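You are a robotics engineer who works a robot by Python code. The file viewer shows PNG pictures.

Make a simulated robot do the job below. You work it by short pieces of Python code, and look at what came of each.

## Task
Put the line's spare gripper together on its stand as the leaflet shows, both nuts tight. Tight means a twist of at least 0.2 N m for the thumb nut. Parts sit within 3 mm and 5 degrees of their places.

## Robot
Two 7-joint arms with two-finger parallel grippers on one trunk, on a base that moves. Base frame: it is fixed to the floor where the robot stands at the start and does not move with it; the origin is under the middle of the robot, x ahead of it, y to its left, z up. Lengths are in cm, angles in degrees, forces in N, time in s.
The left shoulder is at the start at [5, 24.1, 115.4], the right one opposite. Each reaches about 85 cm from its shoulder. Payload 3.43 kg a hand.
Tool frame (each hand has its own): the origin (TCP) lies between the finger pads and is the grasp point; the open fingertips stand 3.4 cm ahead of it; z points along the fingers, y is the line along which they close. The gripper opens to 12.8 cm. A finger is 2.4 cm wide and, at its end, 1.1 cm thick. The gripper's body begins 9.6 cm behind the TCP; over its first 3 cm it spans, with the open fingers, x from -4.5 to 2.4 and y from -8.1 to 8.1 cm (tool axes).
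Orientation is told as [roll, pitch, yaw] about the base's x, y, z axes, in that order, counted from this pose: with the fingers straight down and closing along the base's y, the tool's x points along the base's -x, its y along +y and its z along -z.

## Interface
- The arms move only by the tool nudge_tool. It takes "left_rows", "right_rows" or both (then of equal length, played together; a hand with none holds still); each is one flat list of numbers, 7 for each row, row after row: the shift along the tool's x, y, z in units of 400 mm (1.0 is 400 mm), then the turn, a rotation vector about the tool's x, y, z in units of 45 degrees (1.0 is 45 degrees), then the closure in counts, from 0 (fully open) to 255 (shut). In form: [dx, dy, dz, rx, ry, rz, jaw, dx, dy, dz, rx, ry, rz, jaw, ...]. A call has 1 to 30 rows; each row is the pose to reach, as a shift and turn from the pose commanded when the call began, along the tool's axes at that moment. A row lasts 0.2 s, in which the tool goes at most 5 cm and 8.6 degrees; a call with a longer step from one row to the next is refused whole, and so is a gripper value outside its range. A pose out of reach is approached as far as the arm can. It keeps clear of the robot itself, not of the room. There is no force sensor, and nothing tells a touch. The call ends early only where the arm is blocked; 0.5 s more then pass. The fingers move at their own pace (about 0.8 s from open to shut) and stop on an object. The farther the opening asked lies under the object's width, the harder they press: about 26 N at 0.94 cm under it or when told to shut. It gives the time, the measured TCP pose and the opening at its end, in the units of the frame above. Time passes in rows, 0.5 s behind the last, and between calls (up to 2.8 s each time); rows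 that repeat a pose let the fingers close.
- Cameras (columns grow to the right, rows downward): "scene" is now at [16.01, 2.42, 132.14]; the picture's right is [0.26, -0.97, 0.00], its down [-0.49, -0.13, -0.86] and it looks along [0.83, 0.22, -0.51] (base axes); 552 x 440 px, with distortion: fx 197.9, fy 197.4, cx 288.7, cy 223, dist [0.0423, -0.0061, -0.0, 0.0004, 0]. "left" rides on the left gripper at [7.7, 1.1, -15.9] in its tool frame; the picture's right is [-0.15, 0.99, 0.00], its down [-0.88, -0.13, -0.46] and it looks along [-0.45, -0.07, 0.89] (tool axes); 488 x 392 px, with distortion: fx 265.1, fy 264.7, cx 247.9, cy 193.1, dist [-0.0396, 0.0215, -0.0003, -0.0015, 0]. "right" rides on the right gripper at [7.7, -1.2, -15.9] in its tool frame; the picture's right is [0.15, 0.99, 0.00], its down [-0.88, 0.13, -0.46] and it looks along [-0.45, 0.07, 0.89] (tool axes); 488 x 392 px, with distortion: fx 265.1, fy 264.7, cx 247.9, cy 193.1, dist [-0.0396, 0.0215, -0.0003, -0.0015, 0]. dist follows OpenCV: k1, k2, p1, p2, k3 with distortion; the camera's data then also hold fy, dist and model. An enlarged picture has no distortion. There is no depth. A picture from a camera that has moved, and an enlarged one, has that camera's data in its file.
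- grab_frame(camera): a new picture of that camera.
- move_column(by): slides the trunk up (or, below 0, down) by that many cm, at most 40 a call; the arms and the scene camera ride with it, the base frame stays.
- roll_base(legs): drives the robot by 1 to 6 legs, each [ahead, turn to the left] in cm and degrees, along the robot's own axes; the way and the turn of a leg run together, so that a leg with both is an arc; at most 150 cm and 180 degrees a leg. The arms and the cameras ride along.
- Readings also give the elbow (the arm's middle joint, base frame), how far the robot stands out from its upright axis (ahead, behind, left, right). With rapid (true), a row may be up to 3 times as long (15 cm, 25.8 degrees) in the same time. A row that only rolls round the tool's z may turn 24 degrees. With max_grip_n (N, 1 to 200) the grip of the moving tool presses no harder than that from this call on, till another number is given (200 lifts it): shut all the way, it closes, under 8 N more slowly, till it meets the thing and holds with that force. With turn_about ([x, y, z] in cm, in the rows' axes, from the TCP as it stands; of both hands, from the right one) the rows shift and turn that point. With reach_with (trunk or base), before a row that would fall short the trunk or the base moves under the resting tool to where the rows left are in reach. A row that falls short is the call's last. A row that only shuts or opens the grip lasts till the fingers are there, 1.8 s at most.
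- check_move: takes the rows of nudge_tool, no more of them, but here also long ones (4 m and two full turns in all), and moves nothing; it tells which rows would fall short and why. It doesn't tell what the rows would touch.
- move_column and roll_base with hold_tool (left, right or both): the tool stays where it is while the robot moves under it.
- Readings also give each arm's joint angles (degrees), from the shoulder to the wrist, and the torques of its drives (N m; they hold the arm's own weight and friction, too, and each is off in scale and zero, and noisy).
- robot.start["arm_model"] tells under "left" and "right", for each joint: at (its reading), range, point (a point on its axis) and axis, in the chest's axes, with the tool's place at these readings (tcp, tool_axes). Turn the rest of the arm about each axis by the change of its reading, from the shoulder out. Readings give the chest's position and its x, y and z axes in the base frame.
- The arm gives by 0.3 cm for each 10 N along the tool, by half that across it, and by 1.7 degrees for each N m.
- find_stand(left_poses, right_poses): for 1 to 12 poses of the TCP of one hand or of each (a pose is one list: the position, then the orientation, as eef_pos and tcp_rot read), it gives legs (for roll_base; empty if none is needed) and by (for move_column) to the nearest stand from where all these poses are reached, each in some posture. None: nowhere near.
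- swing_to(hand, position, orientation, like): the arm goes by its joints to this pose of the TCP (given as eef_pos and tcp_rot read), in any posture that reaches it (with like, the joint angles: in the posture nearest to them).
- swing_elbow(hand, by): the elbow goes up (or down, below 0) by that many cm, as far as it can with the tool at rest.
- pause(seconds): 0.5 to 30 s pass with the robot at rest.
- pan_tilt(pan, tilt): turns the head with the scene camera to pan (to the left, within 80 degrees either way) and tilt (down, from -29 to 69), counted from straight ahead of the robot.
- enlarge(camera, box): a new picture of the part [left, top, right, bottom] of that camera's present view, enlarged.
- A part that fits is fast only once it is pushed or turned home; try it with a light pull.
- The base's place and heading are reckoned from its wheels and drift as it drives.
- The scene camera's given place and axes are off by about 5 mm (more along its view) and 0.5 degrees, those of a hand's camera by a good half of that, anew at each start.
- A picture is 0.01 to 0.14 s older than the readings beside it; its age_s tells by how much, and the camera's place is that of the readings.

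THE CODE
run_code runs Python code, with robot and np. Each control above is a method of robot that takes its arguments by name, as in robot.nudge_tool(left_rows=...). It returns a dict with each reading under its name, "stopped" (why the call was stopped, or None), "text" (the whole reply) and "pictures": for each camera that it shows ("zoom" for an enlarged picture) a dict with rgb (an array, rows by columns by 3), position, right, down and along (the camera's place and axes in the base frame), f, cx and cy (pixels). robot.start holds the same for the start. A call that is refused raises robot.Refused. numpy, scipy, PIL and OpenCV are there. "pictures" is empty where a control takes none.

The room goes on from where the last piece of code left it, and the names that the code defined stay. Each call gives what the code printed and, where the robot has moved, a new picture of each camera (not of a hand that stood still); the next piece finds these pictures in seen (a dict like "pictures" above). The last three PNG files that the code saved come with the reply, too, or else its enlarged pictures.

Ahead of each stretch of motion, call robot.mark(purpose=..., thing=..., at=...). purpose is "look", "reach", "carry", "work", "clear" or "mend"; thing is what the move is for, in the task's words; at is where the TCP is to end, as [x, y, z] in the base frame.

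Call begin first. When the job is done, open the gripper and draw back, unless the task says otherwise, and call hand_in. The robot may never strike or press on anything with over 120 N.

Request:
begin()

```text
The code runs in /workdir/runs/start0.
time: 0.0
left_eef_pos: [40.35, 17.69, 118.44]
left_tcp_rot: [0.0, 0.0, 0.0]
left_gripper_width: 12.83
left_joint angles: [119.2, 37.0, -79.3, 93.6, -62.6, 115.2, -114.9]
left_joint torques: [16.61, -0.94, 6.96, -2.95, 0.08, -0.05, -0.01]
left_elbow: [27.34, 41.15, 128.65]
right_eef_pos: [33.95, -15.24, 113.06]
right_tcp_rot: [-0.1, -0.1, 0.0]
right_gripper_width: 12.82
right_joint angles: [105.9, 37.7, -65.5, 112.6, 117.2, -115.2, 83.9]
right_joint torques: [10.93, -0.32, 4.06, -1.71, 0.04, 0.0, 0.12]
right_elbow: [29.66, -41.63, 123.2]
trunk travel left (down, up): [-32.5, 7.6]
robot x, y, heading: [-0.0, 0.03, -0.2]
stands out: [44.9, 28.0, 47.9, 48.4]
chest position: [0.01, 0.01, 115.39]
chest axes: [[1.0, 0.0, 0.0], [0.0, 1.0, 0.0], [0.0, 0.0, 1.0]]
head pan, tilt: [15.1, 30.6]
at 0 s; pictures: scene, right, left
```

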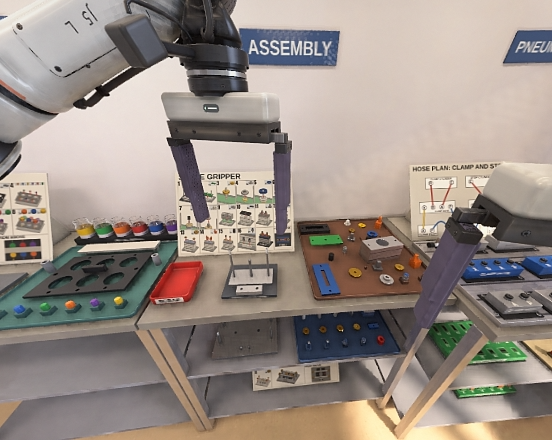

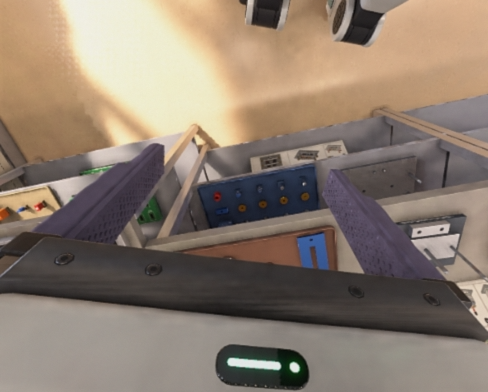

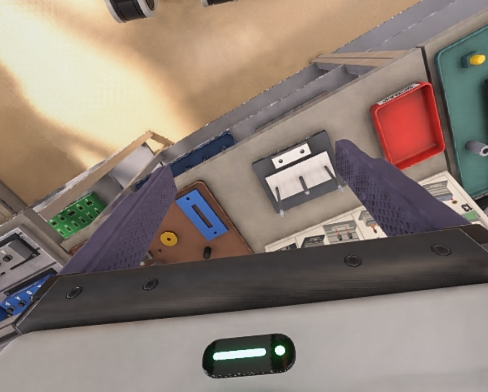

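```python
print(robot.start.keys())
print(robot.start['arm_model'])
from PIL import Image
import cv2
def sv(p,name):
    Image.fromarray(p['rgb'] if isinstance(p,dict) else p).save(name)
r=robot.enlarge(camera='scene',box=[170,165,300,260]); print(r['text']); z=r['pictures']['zoom']; print({k:v for k,v in z.items() if k!='rgb'},z['rgb'].shape); sv(z,'a.png')
r=robot.enlarge(camera='scene',box=[290,205,430,305]); sv(r['pictures']['zoom'],'b.png')
r=robot.enlarge(camera='scene',box=[205,240,295,310]); sv(r['pictures']['zoom'],'c.png')
```

```text
dict_keys(['stopped', 'text', 'time', 'left_eef_pos', 'left_tcp_rot', 'left_gripper_width', 'left_joint angles', 'left_joint torques', 'left_elbow', 'right_eef_pos', 'right_tcp_rot', 'right_gripper_width', 'right_joint angles', 'right_joint torques', 'right_elbow', 'trunk travel left (down, up)', 'robot x, y, heading', 'stands out', 'chest position', 'chest axes', 'head pan, tilt', 'pictures', 'arm_model'])
{'left': {'at': [119.21, 37.04, -79.29, 93.62, -62.6, 115.16, -114.88], 'range': [[-66.0, 170.0], [-23.0, 147.0], [-147.0, 147.0], [2.0, 144.0], [-164.0, 164.0], [-115.0, 115.0], [-172.0, 172.0]], 'point': [[5.0, 17.68, 0.0], [5.0, 24.12, 0.0], [11.48, 29.72, 3.62], [27.45, 41.22, 12.98], [32.55, 34.44, 17.9], [40.32, 17.7, 26.58], [40.33, 17.7, 21.08]], 'axis': [[0.0, -1.0, 0.0], [-0.488, 0.0, 0.8728], [-0.6967, -0.6024, -0.3895], [0.5773, -0.1484, -0.803], [-0.381, 0.8208, -0.4256], [0.9069, 0.4214, 0.0009], [-0.001, 0.0001, 1.0]], 'slides': [False, False, False, False, False, False, False], 'tcp': [40.35, 17.7, 2.98], 'tool_axes': [[-1.0, -0.0007, -0.001], [-0.0007, 1.0, -0.0001], [0.001, -0.0001, -1.0]]}, 'right': {'at': [105.95, 37.7, -65.5, 112.63, 117.16, -115.17, 83.92], 'range': [[-66.0, 170.0], [-23.0, 147.0], [-147.0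, 147.0], [2.0, 144.0], [-164.0, 164.0], [-115.0, 115.0], [-172.0, 172.0]], 'point': [[5.0, -17.67, 0.0], [5.0, -24.11, 0.0], [12.08, -29.8, 2.02], [29.43, -41.63, 7.84], [32.08, -33.57, 12.75], [34.03, -15.21, 21.43], [34.03, -15.21, 15.93]], 'axis': [[0.0, -1.0, 0.0], [0.2748, 0.0, -0.9615], [0.7608, -0.6115, 0.2174], [-0.4939, -0.3281, 0.8053], [0.0959, 0.8999, 0.4255], [0.9944, -0.1059, -0.0002], [-0.0002, 0.0003, -1.0]], 'slides': [False, False, False, False, False, False, False], 'tcp': [34.03, -15.2, -2.17], 'tool_axes': [[-1.0, -0.0001, 0.0002], [-0.0001, 1.0, 0.0003], [-0.0002, 0.0003, -1.0]]}}
4.30 times; it has an f, cx and cy of its own
{'position': array([ 16.01,   2.42, 132.14]), 'right': array([ 0.26  , -0.9656,  0.    ]), 'down': array([-0.4911, -0.1322, -0.861 ]), 'along': array([ 0.8314,  0.2239, -0.5086]), 'f': 850.5, 'cx': 503.4, 'cy': 266.4, 'age_s': 0.03} (443, 552, 3)
at 0 s; pictures: a.png, b.png, c.png
```

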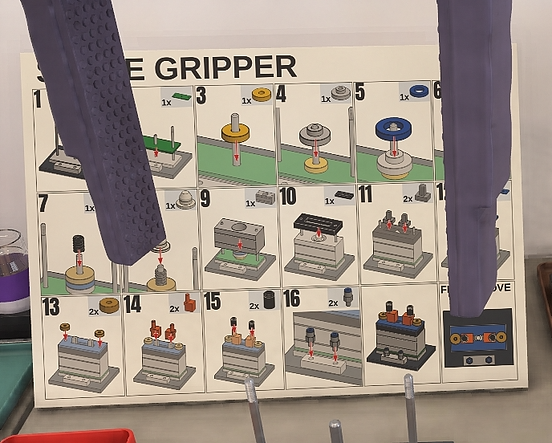

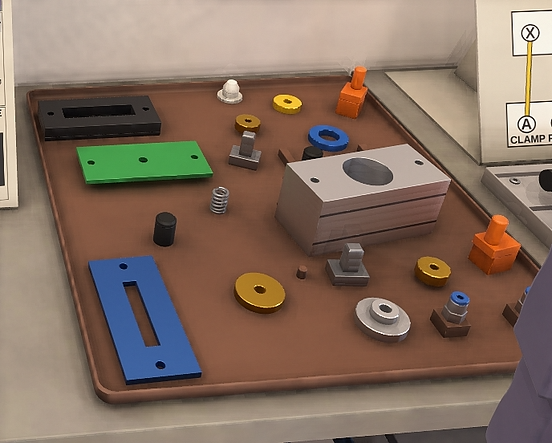

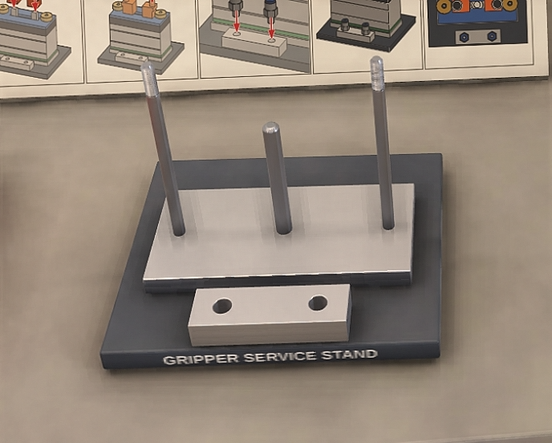

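```python
def zoom(cam,box,name=None,up=1):
    r=robot.enlarge(camera=cam,box=[float(b) for b in box]); z=r['pictures']['zoom']
    if name:
        im=Image.fromarray(z['rgb'])
        if up!=1: im=im.resize((int(im.width*up),int(im.height*up)),Image.LANCZOS)
        im.save(name)
    return z
zoom('scene',[205,178,280,215],'a.png',2)
zoom('scene',[175,200,240,255],'b.png',2)
zoom('scene',[230,200,295,255],'c.png',2)
```

```text
at 0 s; pictures: a.png, b.png, c.png
```

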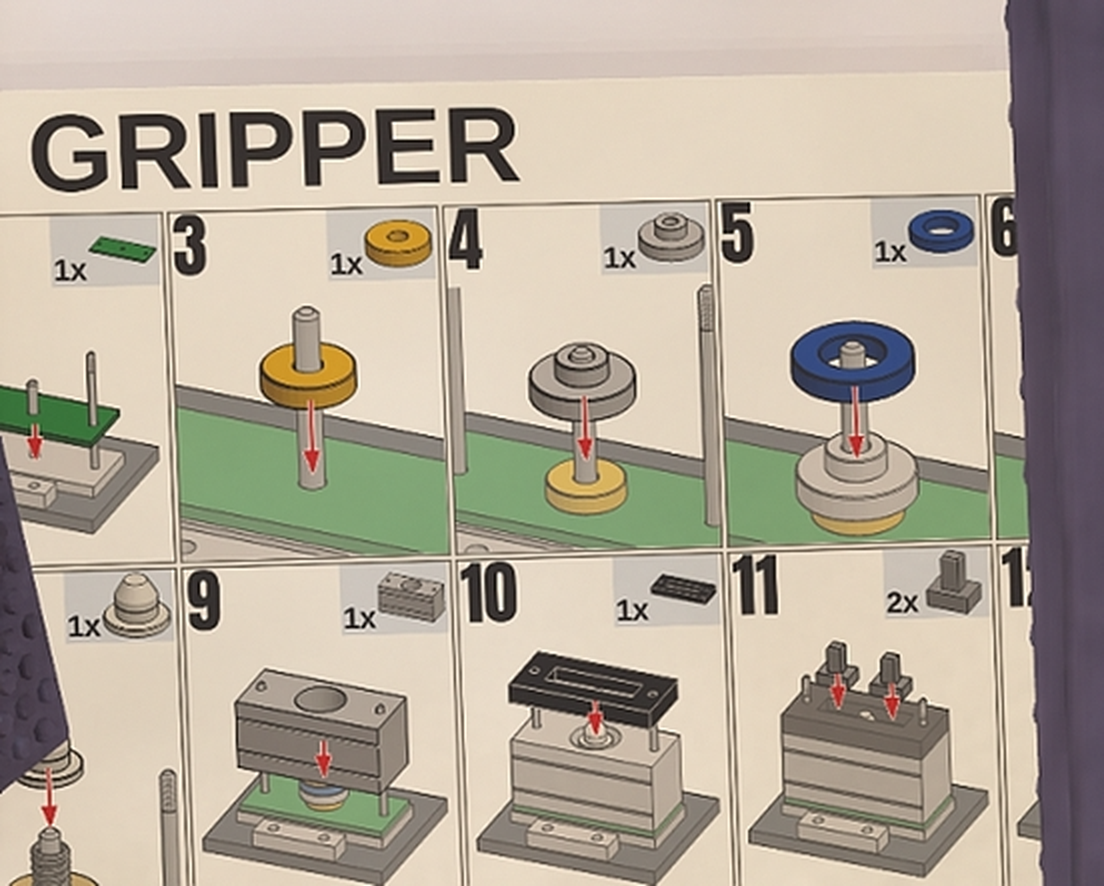

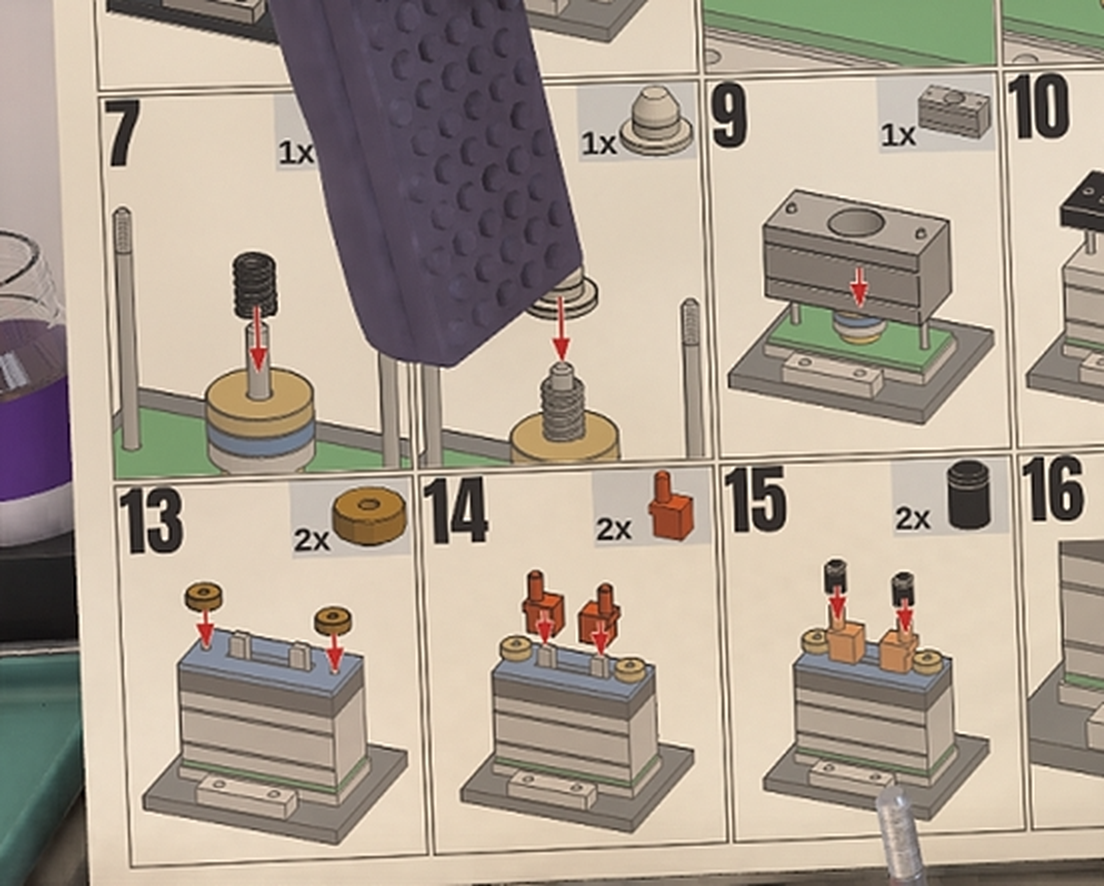

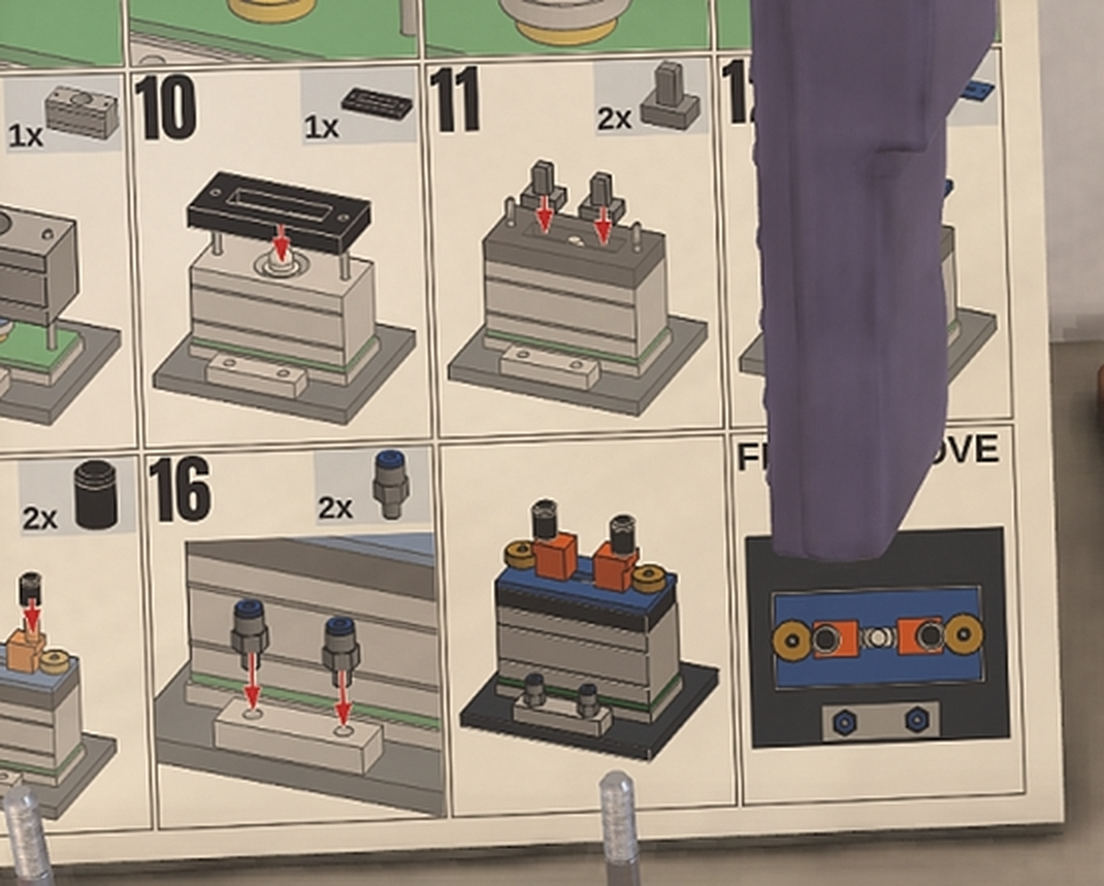

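```python
Z1=zoom('scene',[295,212,375,272],'a.png',2)
Z2=zoom('scene',[350,212,430,272],'b.png',2)
Z3=zoom('scene',[345,245,437,310],'c.png',2)
for z in (Z1,Z2,Z3): print({k:v for k,v in z.items() if k!='rgb'},z['rgb'].shape)
print({k:v for k,v in robot.start['pictures']['left'].items() if k!='rgb'})
```

```text
{'position': array([ 16.01,   2.42, 132.14]), 'right': array([ 0.26  , -0.9656,  0.    ]), 'down': array([-0.4911, -0.1322, -0.861 ]), 'along': array([ 0.8314,  0.2239, -0.5086]), 'f': 1376.9, 'cx': -43.8, 'cy': 89.3, 'age_s': 0.03} (443, 552, 3)
{'position': array([ 16.01,   2.42, 132.14]), 'right': array([ 0.26  , -0.9656,  0.    ]), 'down': array([-0.4911, -0.1322, -0.861 ]), 'along': array([ 0.8314,  0.2239, -0.5086]), 'f': 1406.5, 'cx': -432.8, 'cy': 87.0, 'age_s': 0.03} (443, 552, 3)
{'position': array([ 16.01,   2.42, 132.14]), 'right': array([ 0.26  , -0.9656,  0.    ]), 'down': array([-0.4911, -0.1322, -0.861 ]), 'along': array([ 0.8314,  0.2239, -0.5086]), 'f': 1221.3, 'cx': -343.4, 'cy': -111.4, 'age_s': 0.03} (443, 552, 3)
{'position': array([ 32.62,  18.89, 134.25]), 'right': array([ 1.469e-01,  9.891e-01, -7.000e-04]), 'down': array([ 0.8802, -0.1304,  0.4564]), 'along': array([ 0.4514, -0.0677, -0.8898]), 'f': 265.1, 'cx': 247.9, 'cy': 193.1, 'fy': 264.7, 'dist': array([-0.0396,  0.0215, -0.0003, -0.0015,  0.    ]), 'model': 'radial', 'age_s': 0.035}
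at 0 s; pictures: a.png, b.png, c.png
```

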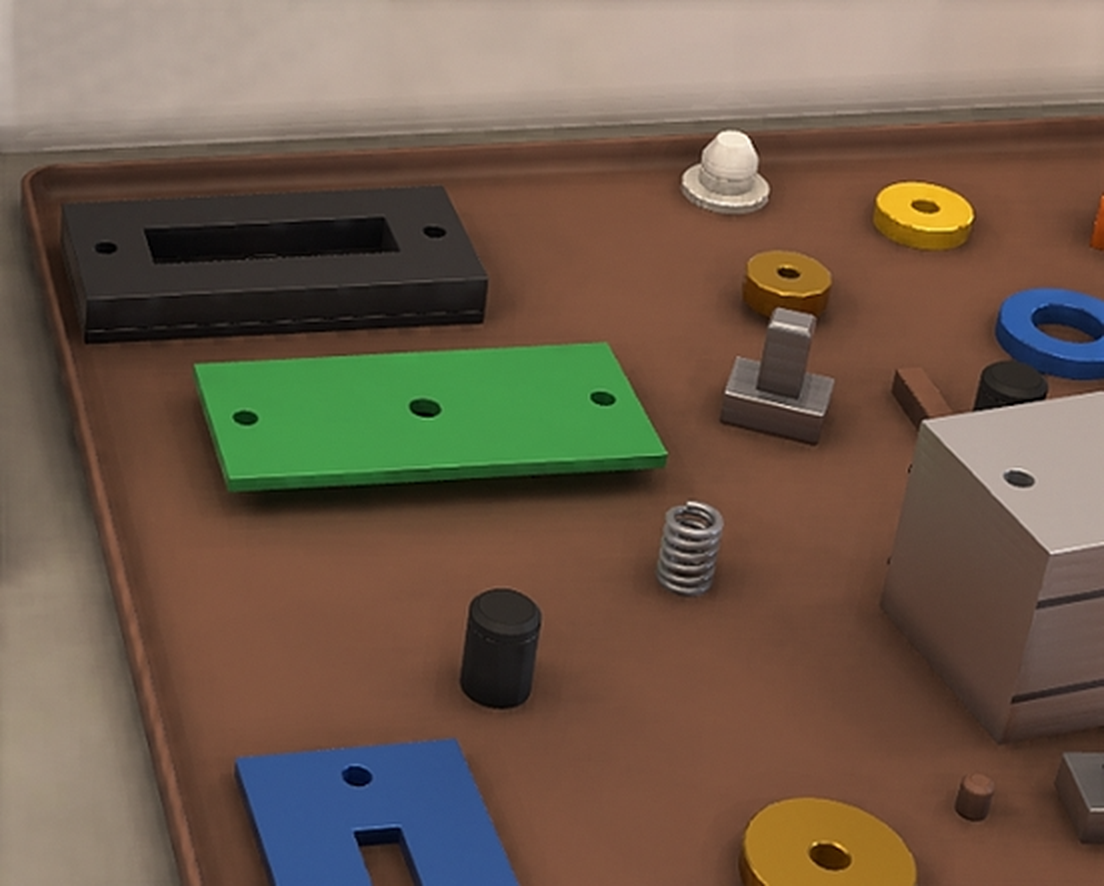

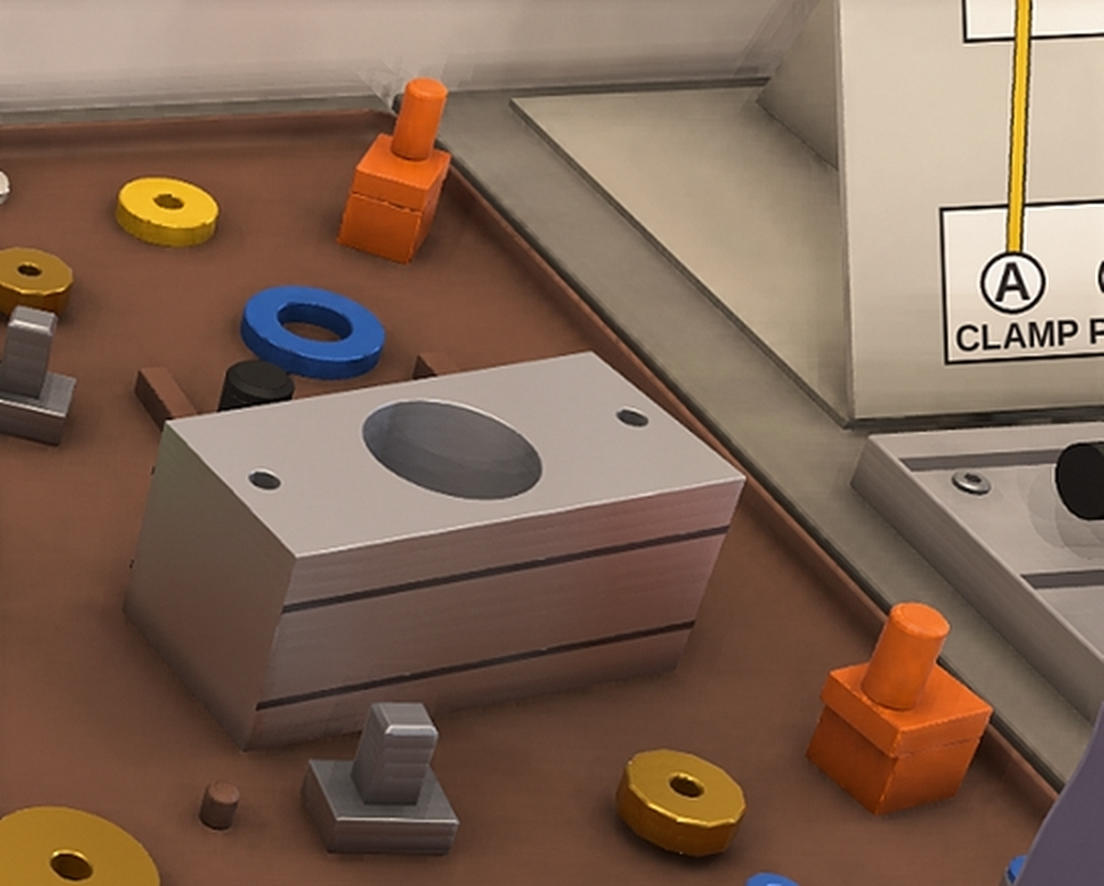

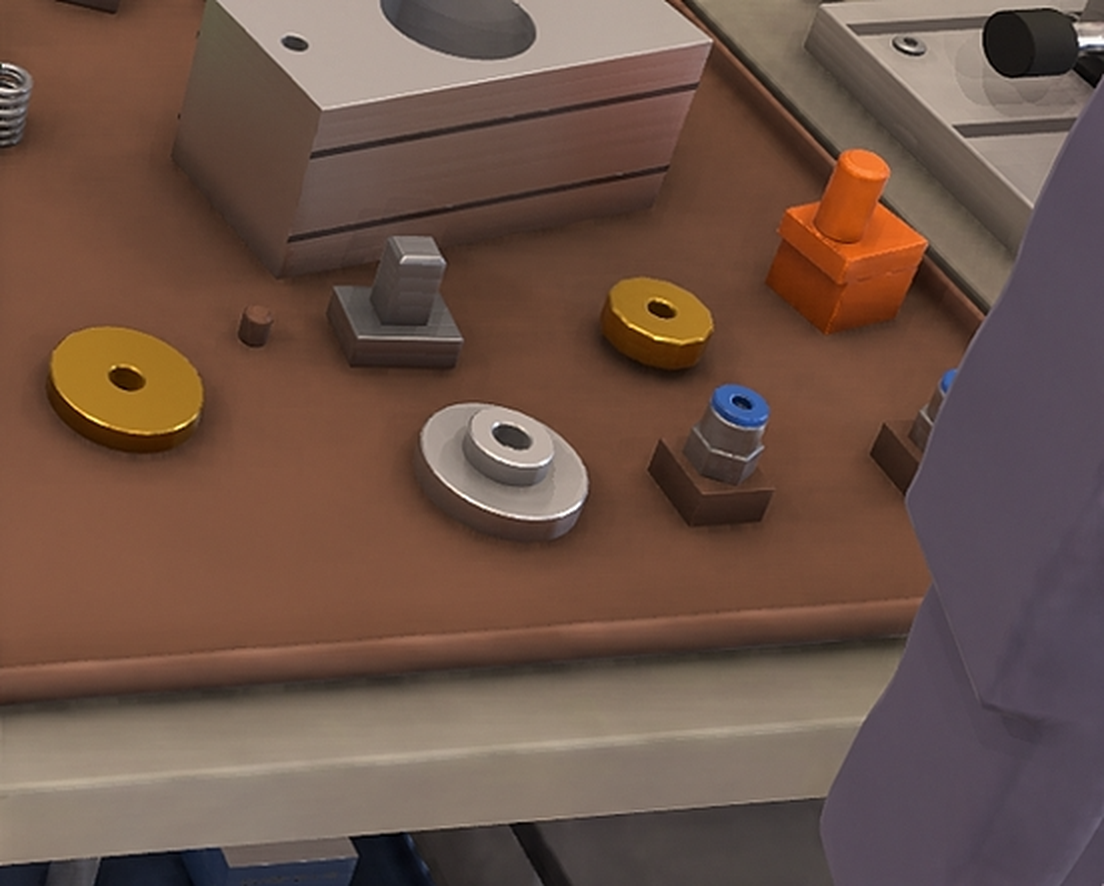

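```python
L1=zoom('left',[240,125,350,220],'a.png',2)
L2=zoom('left',[150,170,260,265],'b.png',2)
S1=zoom('scene',[205,240,295,310],'c.png',2)
for z in (L1,L2,S1): print({k:v for k,v in z.items() if k!='rgb'},z['rgb'].shape)
```

```text
{'position': array([ 32.62,  18.89, 134.25]), 'right': array([ 1.469e-01,  9.891e-01, -7.000e-04]), 'down': array([ 0.8802, -0.1304,  0.4564]), 'along': array([ 0.4514, -0.0677, -0.8898]), 'f': 1083.0, 'cx': 49.4, 'cy': 280.8, 'age_s': 0.035} (392, 488, 3)
{'position': array([ 32.62,  18.89, 134.25]), 'right': array([ 1.469e-01,  9.891e-01, -7.000e-04]), 'down': array([ 0.8802, -0.1304,  0.4564]), 'along': array([ 0.4514, -0.0677, -0.8898]), 'f': 1084.0, 'cx': 420.4, 'cy': 95.0, 'age_s': 0.035} (392, 488, 3)
{'position': array([ 16.01,   2.42, 132.14]), 'right': array([ 0.26  , -0.9656,  0.    ]), 'down': array([-0.4911, -0.1322, -0.861 ]), 'along': array([ 0.8314,  0.2239, -0.5086]), 'f': 1222.3, 'cx': 513.1, 'cy': -98.1, 'age_s': 0.03} (443, 552, 3)
at 0 s; pictures: a.png, b.png, c.png
```

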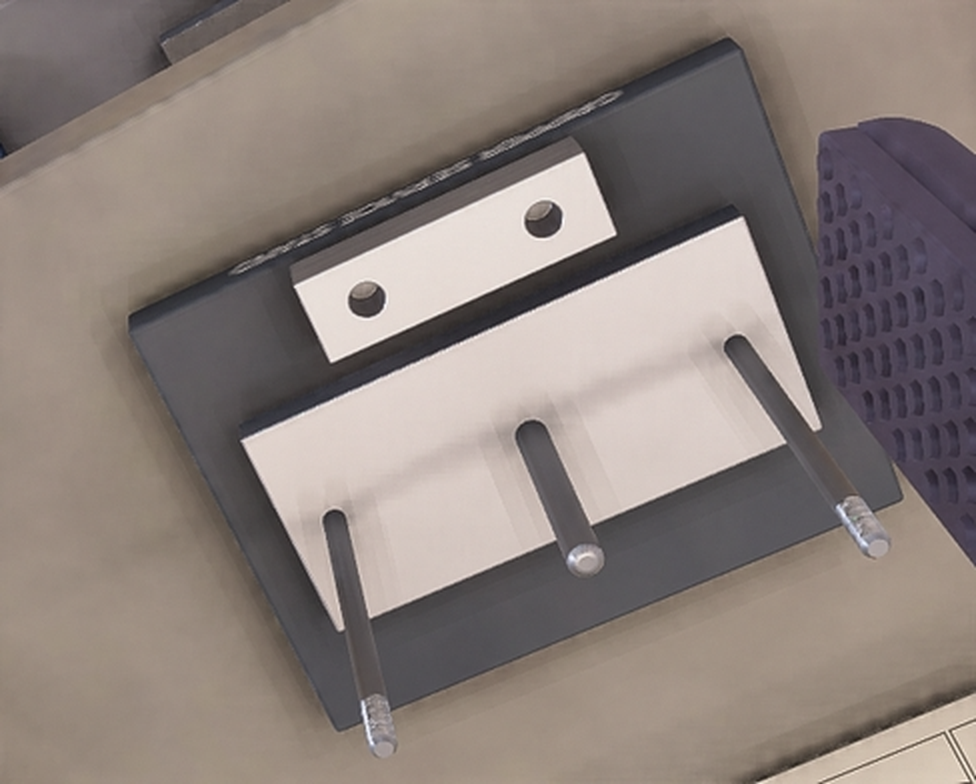

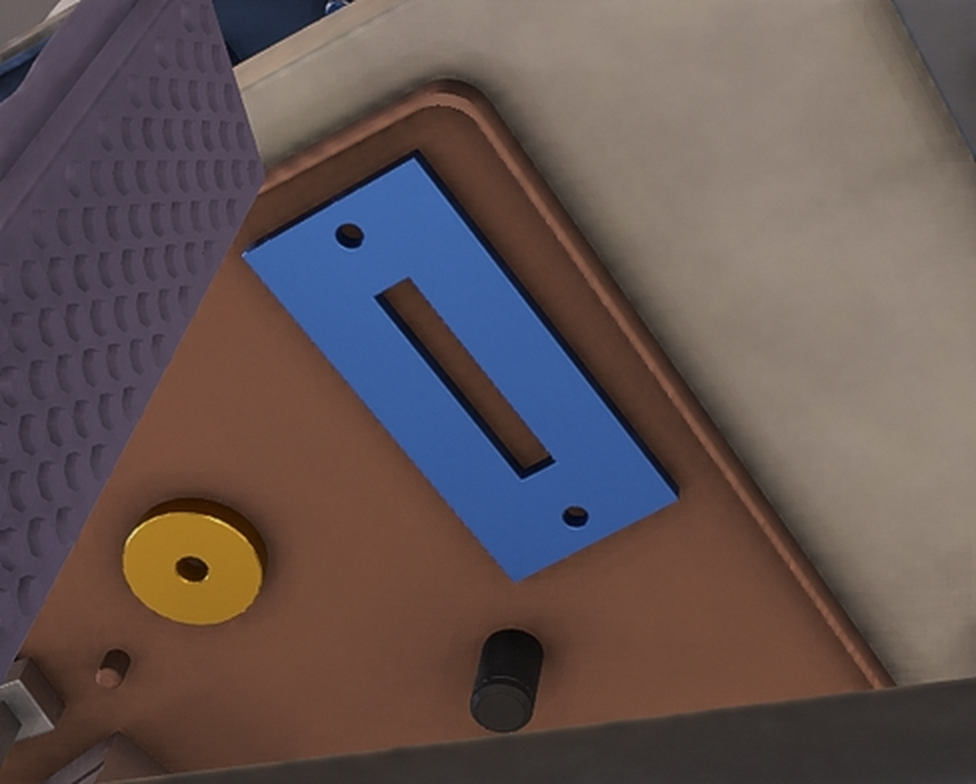

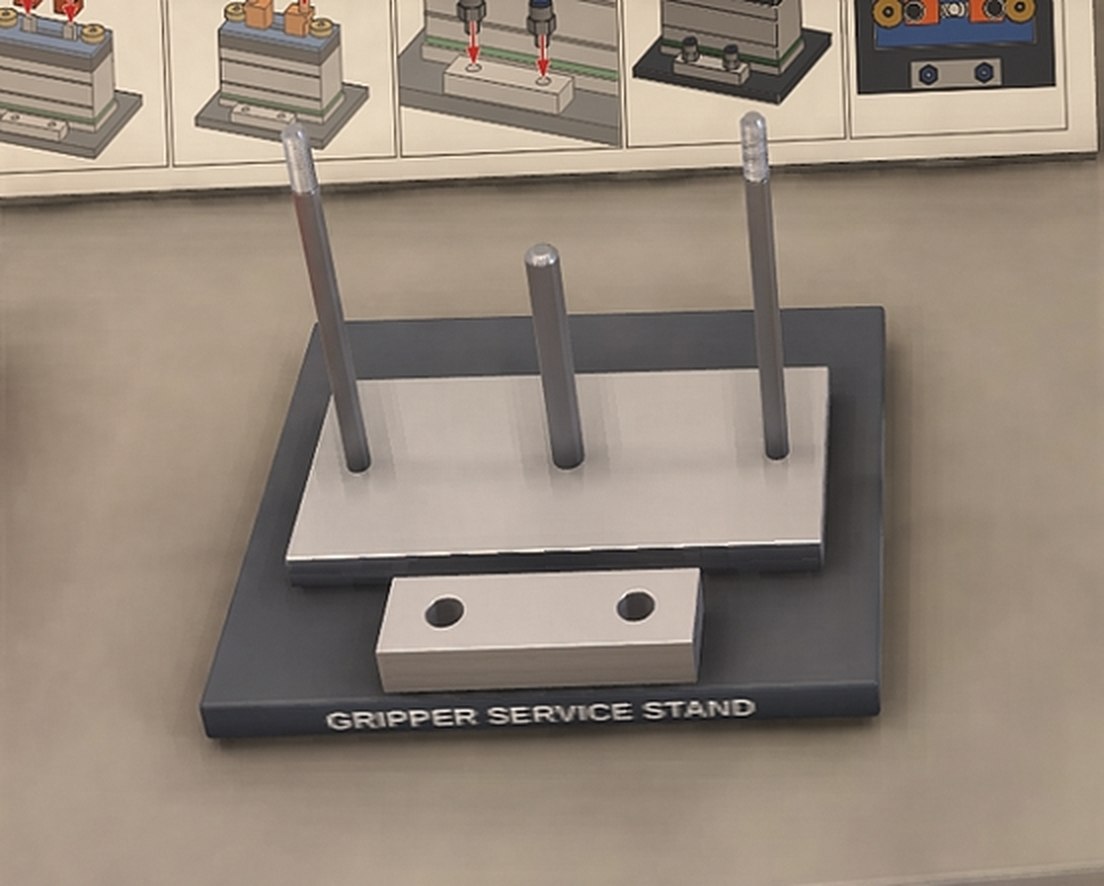

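```python
from scipy.spatial.transform import Rotation as Rot
from scipy.optimize import least_squares
np.set_printoptions(precision=2,suppress=True,linewidth=160)
def ray(p,u,v,up=1):
    u=(u+.5)/up-.5; v=(v+.5)/up-.5
    if 'dist' in p and p['dist'] is not None:
        K=np.array([[p['f'],0,p['cx']],[0,p.get('fy',p['f']),p['cy']],[0,0,1]])
        x,y=cv2.undistortPoints(np.array([[[u,v]]],float),K,np.array(p['dist'],float))[0,0]
    else:
        x=(u-p['cx'])/p['f']; y=(v-p['cy'])/p['f']
    d=np.array(p['right'])*x+np.array(p['down'])*y+np.array(p['along'])
    return np.array(p['position'],float), d/np.linalg.norm(d)
def proj(p,P,up=1):
    P=np.atleast_2d(P)-p['position']
    c=np.stack([P@p['right'],P@p['down'],P@p['along']],1)
    x=c[:,0]/c[:,2]; y=c[:,1]/c[:,2]
    if 'dist' in p and p['dist'] is not None:
        k1,k2,p1,p2,k3=p['dist']; r2=x*x+y*y; k=1+k1*r2+k2*r2*r2+k3*r2**3
        x,y=x*k+2*p1*x*y+p2*(r2+2*x*x), y*k+p1*(r2+2*y*y)+2*p2*x*y
        fy=p.get('fy',p['f'])
    else: fy=p['f']
    uv=np.stack([x*p['f']+p['cx'],y*fy+p['cy']],1)
    return (uv+.5)*up-.5
def tri(*rays):
    A=np.zeros((3,3));b=np.zeros(3)
    for o,d in rays:
        M=np.eye(3)-np.outer(d,d);A+=M;b+=M@o
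    P=np.linalg.solve(A,b)
    return P,[round(float(np.linalg.norm(np.cross(P-o,d))),3) for o,d in rays]
def onz(r,z):
    o,d=r; return o+d*(z-o[2])/d[2]
pairs={'rodL_top':((292,130),(877,546)),'rodR_top':((753,119),(381,746)),'mid_top':((541,253),(585,560)),
'holeL':((444,611),(543,218)),'holeR':((636,605),(366,298)),
'plFL':((287,558),(744,217)),'plFR':((823,541),(242,439)),'plBR':((828,368),(337,629)),
'stFL':((202,706),(742,52)),'stFR':((879,682),(131,332)),'stBR':((884,308),(335,730)),
'blkFL':((376,652),(585,153)),'blkFR':((695,643),(296,284)),'blkBR':((699,569),(331,362)),'blkBL':((392,578),(615,234))}
for k,(a,b) in pairs.items(): print(k,*tri(ray(S1,*a,2),ray(L1,*b,2)))
print('gold',*tri(ray(Z3,126,377,2),ray(L2,192,568,2)))
print('bluehole',*tri(ray(Z1,356,775,2),ray(L2,575,516,2)))
print('cap',*tri(ray(Z1,504,610,2),ray(L2,501,708,2)))
print('peg',*tri(ray(Z1,977,782,2),ray(L2,109,677,2)))
```

```text
rodL_top [53.38 30.19 97.81] [0.651, 0.651]
rodR_top [56.88 20.55 97.28] [0.718, 0.718]
mid_top [55.14 25.41 93.74] [0.701, 0.701]
holeL [49.64 25.94 87.61] [0.669, 0.669]
holeR [51.06 21.84 87.39] [0.699, 0.699]
plFL [50.4  30.47 87.26] [0.679, 0.679]
plFR [54.53 18.58 86.68] [0.765, 0.765]
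plBR [60.02 20.33 86.79] [0.764, 0.764]
stFL [46.92 30.79 86.12] [0.633, 0.633]
stFR [51.84 16.29 85.54] [0.737, 0.737]
stBR [63.68 20.02 85.7 ] [0.78, 0.78]
blkFL [48.32 26.98 87.45] [0.655, 0.655]
blkFR [50.65 20.28 87.03] [0.733, 0.733]
blkBR [52.61 20.91 87.18] [0.697, 0.697]
blkBL [50.23 27.54 87.61] [0.642, 0.642]
gold [67.63 -5.52 84.7 ] [0.811, 0.811]
bluehole [67.37  5.66 84.81] [0.806, 0.806]
cap [72.4   2.67 86.57] [0.827, 0.827]
peg [71.12 -9.06 84.69] [0.826, 0.826]
at 0 s; pictures: none, as the robot has not moved
```

```python
S0=robot.start['pictures']['scene']
zt=84.3
parts0={'gasket':(Z1,425,408,1.0),'guide':(Z1,270,240,1.5),'cone':(Z1,726,188,.3),'yellow':(Z1,925,206,.6),'nut1':(Z1,788,272,.9),'slide1':(Z1,783,385,1),'spring':(Z1,686,580,0),'cap1':(Z1,497,688,0),
'ring':(Z2,315,320,.6),'cap2':(Z2,258,378,2),'fing1':(Z2,385,245,0),'fing2':(Z2,890,770,0),'housing':(Z2,452,449,5),'slide2':(Z2,385,795,1),'nut2':(Z2,684,786,.9),'gold':(Z3,126,377,.6),'piston':(Z3,511,436,1.2),'fit1':(Z3,742,403,3.5),'fit2':(Z3,965,385,3.5),'bluehole':(Z1,356,775,.4)}
th=np.radians(19)
eV=np.array([np.cos(th),np.sin(th),0]); eU=np.array([-np.sin(th),np.cos(th),0])
for k,(p,u,v,h) in parts0.items():
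    P=onz(ray(p,u,v,2),zt+h); print(k,P,'ahead %.1f left %.1f'%(P@eV,P@eU))
for k,uv in {'edgeL':(137,324),'edgeM':(300,310),'edgeR':(415,303),'trayFL':(315,299),'trayBL':(297,222),'trayBR':(388,218),'leafL':(179,258),'leafR':(295,251),'edge2':(500,333),'edge2a':(468,305),'edgeLL':(0,335)}.items():
    P=onz(ray(S0,*uv),zt); print(k,P,'ahead %.1f left %.1f'%(P@eV,P@eU))
im=Image.fromarray(S0['rgb']).resize((1104,880),Image.LANCZOS); im.save('a.png')
zoom('right',[200,0,440,160],'b.png',2)
zoom('left',[60,0,300,160],'c.png',2)
```

```text
gasket [83.74  5.11 85.3 ] ahead 80.8 left -22.4
guide [91.03 10.83 85.8 ] ahead 89.6 left -19.4
cone [100.29  -3.31  84.6 ] ahead 93.7 left -35.8
yellow [100.27  -9.67  84.9 ] ahead 91.7 left -41.8
nut1 [94.36 -5.21 85.2 ] ahead 87.5 left -35.6
slide1 [87.69 -5.03 85.3 ] ahead 81.3 left -33.3
spring [78.86 -2.59 84.3 ] ahead 73.7 left -28.1
cap1 [73.03  2.04 84.3 ] ahead 69.7 left -21.8
ring [ 94.16 -13.64  84.9 ] ahead 84.6 left -43.6
cap2 [ 88.25 -11.33  86.3 ] ahead 79.8 left -39.4
fing1 [100.35 -16.4   84.3 ] ahead 89.5 left -48.2
fing2 [ 77.62 -25.73  84.3 ] ahead 65.0 left -49.6
housing [ 81.45 -15.01  89.3 ] ahead 72.1 left -40.7
slide2 [ 72.24 -13.3   85.3 ] ahead 64.0 left -36.1
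nut2 [ 74.56 -20.29  85.2 ] ahead 63.9 left -43.5
gold [68.34 -6.09 84.9 ] ahead 62.6 left -28.0
piston [ 68.06 -15.53  85.5 ] ahead 59.3 left -36.8
fit1 [ 68.18 -20.36  87.8 ] ahead 57.8 left -41.4
fit2 [ 70.31 -25.91  87.8 ] ahead 58.0 left -47.4
bluehole [68.37  5.15 84.7 ] ahead 66.3 left -17.4
edgeL [36.12 47.25 84.3 ] ahead 49.5 left 32.9
edgeM [50.14  8.45 84.3 ] ahead 50.2 left -8.3
edgeR [ 60.97 -21.86  84.3 ] ahead 50.5 left -40.5
trayFL [54.72  5.04 84.3 ] ahead 53.4 left -13.0
trayBL [96.16 19.88 84.3 ] ahead 97.4 left -12.5
trayBR [111.57 -22.35  84.3 ] ahead 98.2 left -57.5
leafL [59.77 55.34 84.3 ] ahead 74.5 left 32.9
leafR [74.43 15.66 84.3 ] ahead 75.5 left -9.4
edge2 [ 57.31 -38.71  84.3 ] ahead 41.6 left -55.3
edge2a [ 64.27 -35.34  84.3 ] ahead 49.3 left -54.3
edgeLL [26.47 75.54 84.3 ] ahead 49.6 left 62.8
at 0 s; pictures: a.png, b.png, c.png
```

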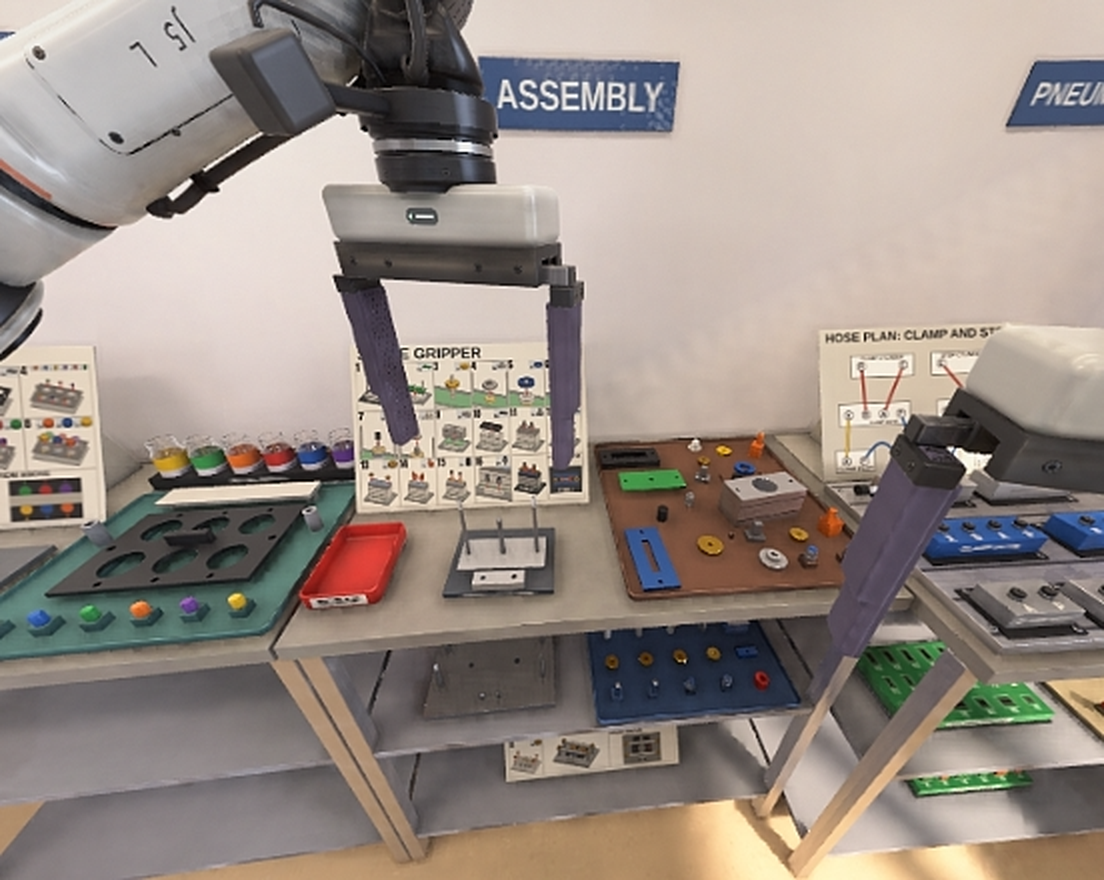

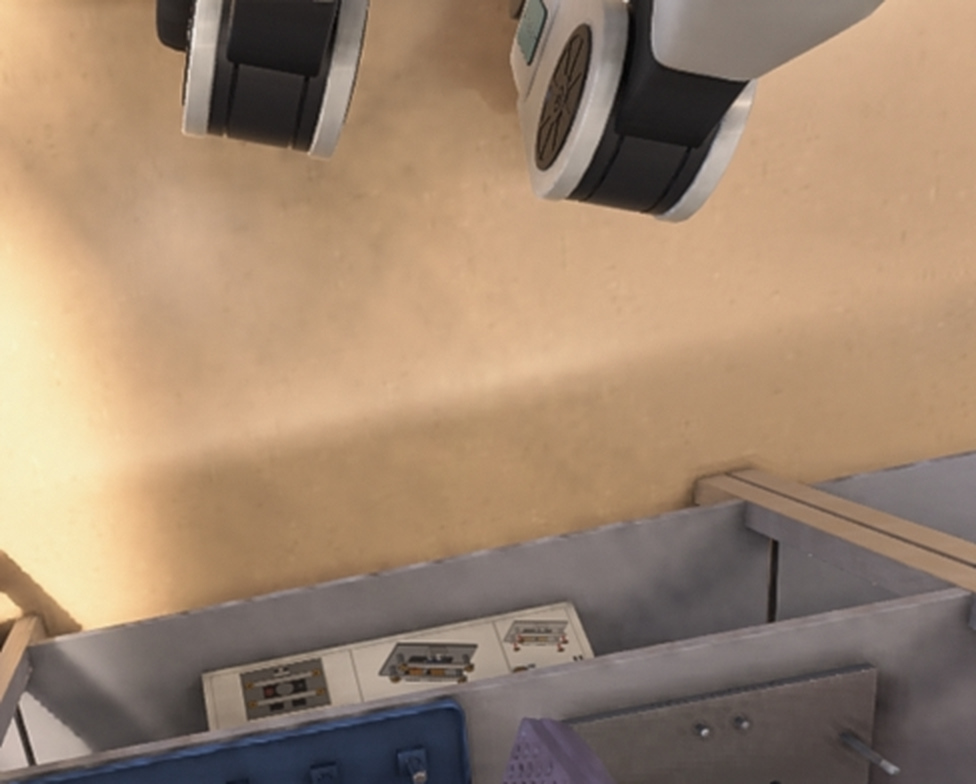

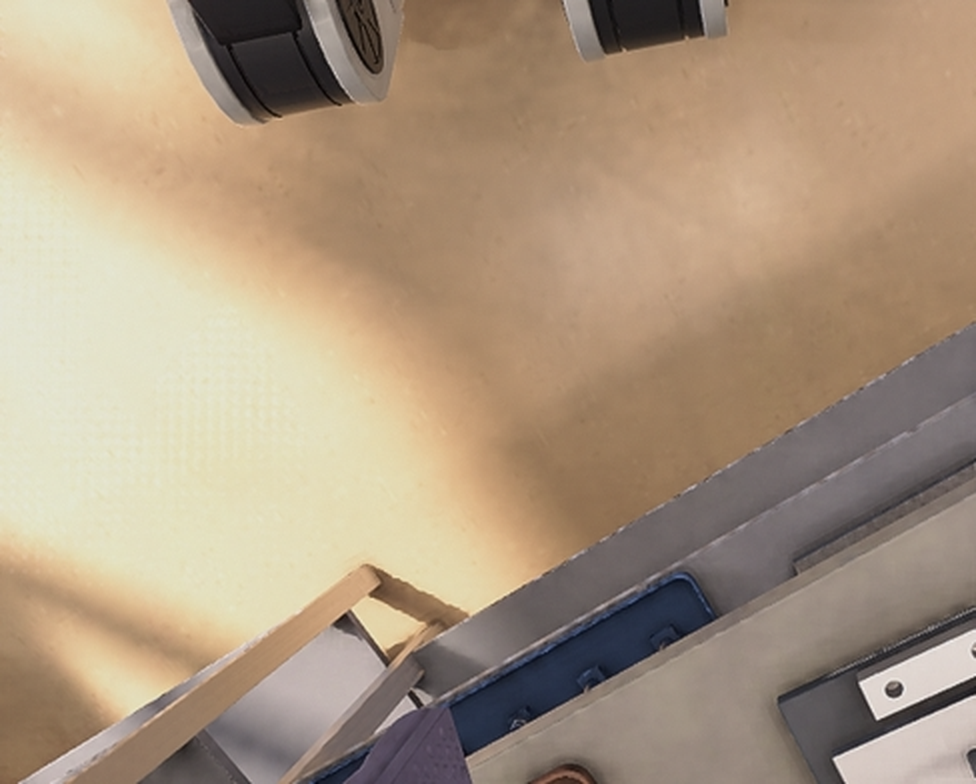

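```python
AM=robot.start['arm_model']
R0=np.diag([-1.,1.,-1.])
def rpy2R(rpy): return Rot.from_euler('xyz',rpy,degrees=True).as_matrix()@R0
def R2rpy(R): return Rot.from_matrix(R@R0.T).as_euler('xyz',degrees=True)
def fk(hand,q,full=False):
    m=AM[hand]; R=np.eye(3); t=np.zeros(3); pts=[]
    for i in range(7):
        a=np.array(m['axis'][i]);a/=np.linalg.norm(a);p=np.array(m['point'][i])
        Ri=Rot.from_rotvec(a*np.radians(q[i]-m['at'][i])).as_matrix()
        pts.append(R@p+t)
        t=R@(p-Ri@p)+t; R=R@Ri
    P=R@np.array(m['tcp'])+t; RR=R@np.array(m['tool_axes']).T
    return (P,RR,np.array(pts)) if full else (P,RR)
m=AM['right']; pts=np.array(m['point'])
print(np.linalg.norm(pts[3]-pts[1]),np.linalg.norm(pts[5]-pts[3]))
for q4 in (2,10,20,30,45):
    q=list(m['at']);q[3]=q4; P,R,pp=fk('right',q,True); print(q4,np.linalg.norm(pp[5]-pp[1]))
def pose(a,l,z,yaw): 
    P=a*eV+l*eU; return [float(P[0]),float(P[1]),z,0,0,yaw+19]
for name,ps in {'all':[pose(93.7,-35.8,88,0),pose(89.5,-48.2,88,0),pose(89.6,-19.4,88,90),pose(58,-47.4,88,0),pose(60.4,6,90,90),pose(60.4,6,104,90),pose(55,6,90,0)],'cone':[pose(93.7,-35.8,88,0)],'far':[pose(110,-20,88,0)]}.items():
    try:
        r=robot.find_stand(right_poses=ps); print(name,r['text'])
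    except Exception as e: print(name,e)
zoom('scene',[145,255,215,310],'a.png',2)
zoom('scene',[170,165,235,215],'b.png',2)
```

```text
31.068326314753424 30.064339340820382
2 61.06254084063976
10 61.1180035637237
20 60.76882563113831
30 59.95728825343034
45 57.887532554100204
all legs: [[22.5, 0.0], [0.0, 60.0]]
by: 0.0
cone legs: [[0.0, -36.9], [37.5, 0.0], [0.0, 126.9]]
by: 0.0
far legs: None
by: None
at 0 s; pictures: scene, a.png, b.png
```

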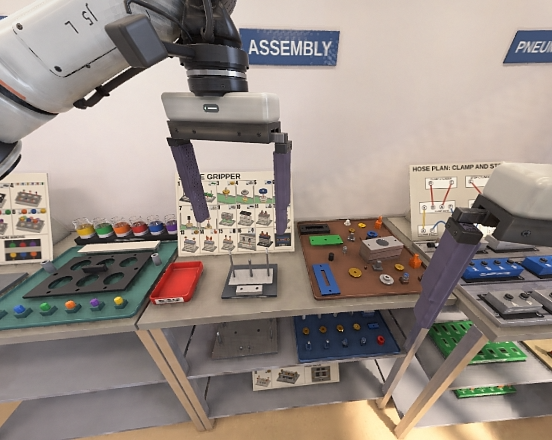

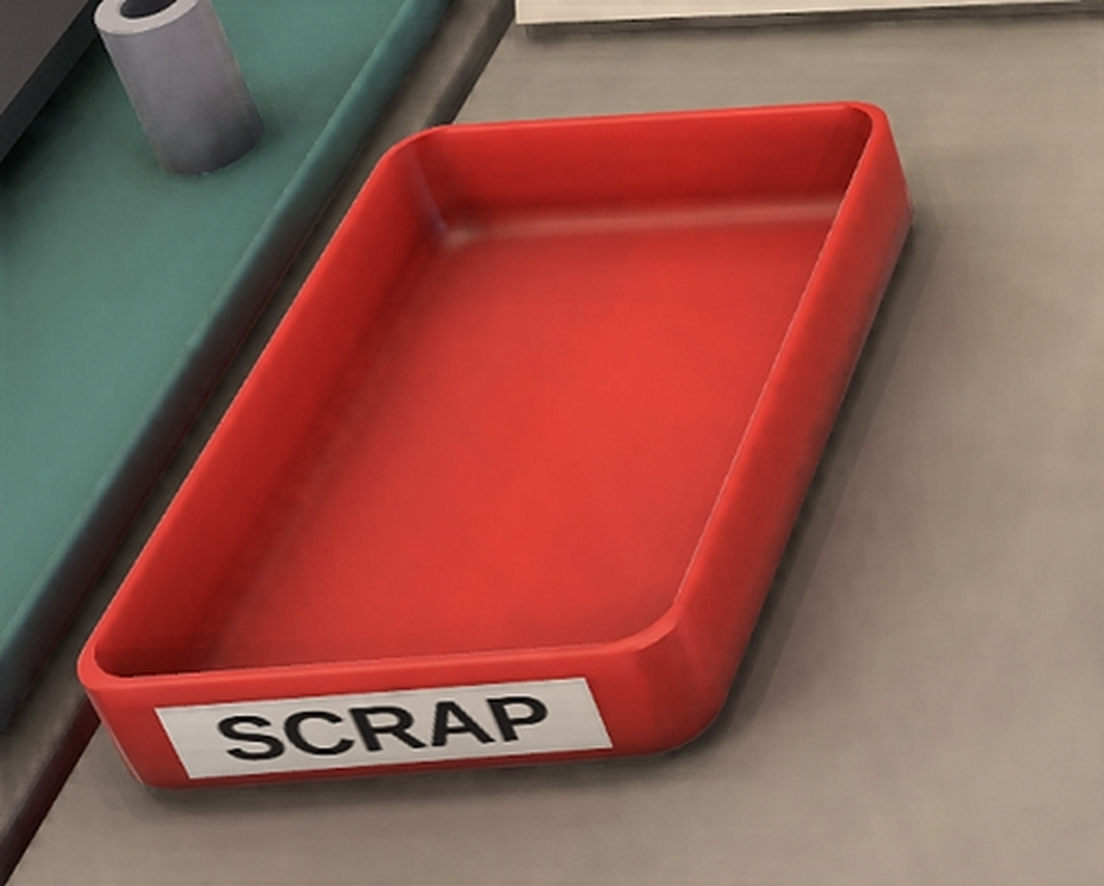

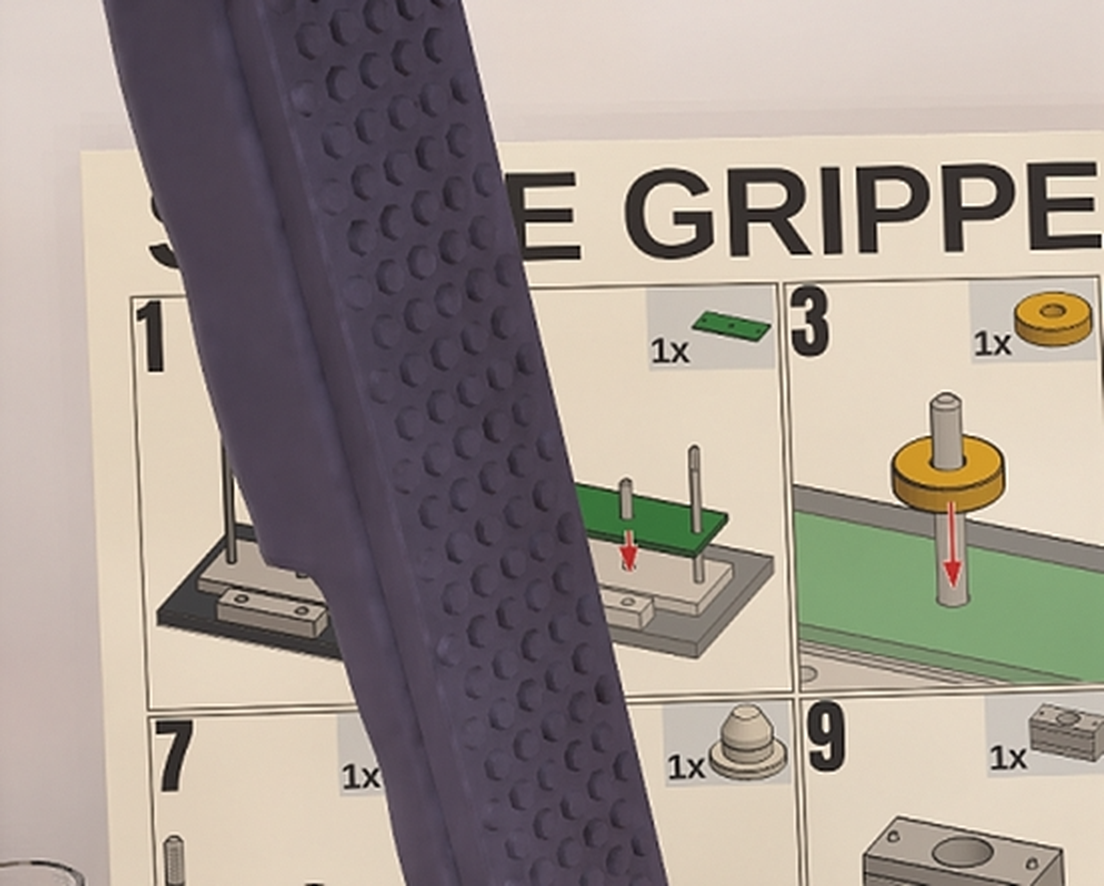

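```python
for name,ps in {'behind':[[-150,0,88,0,0,180]],'behind2':[[-110,0,88,0,0,180]],'a100':[pose(100,-20,88,0)],'a104':[pose(104,-20,88,0)],'a97':[pose(97,-20,88,0)]}.items():
    r=robot.find_stand(right_poses=ps); print(name,r['text'].replace('\n',' '))
R1=zoom('right',[385,200,485,285],'a.png',2)
R2=zoom('right',[260,210,360,290],'b.png',2)
```

```text
behind legs: [[0.0, -28.6], [-93.97, 0.0], [0.0, -31.4]] by: 0.0
behind2 legs: [[0.0, -12.5], [-69.15, 0.0], [0.0, 12.5]] by: 0.0
a100 legs: [[22.5, 0.0], [0.0, 90.0]] by: 0.0
a104 legs: None by: None
a97 legs: [[22.5, 0.0], [0.0, 90.0]] by: 0.0
at 0 s; pictures: scene, a.png, b.png
```

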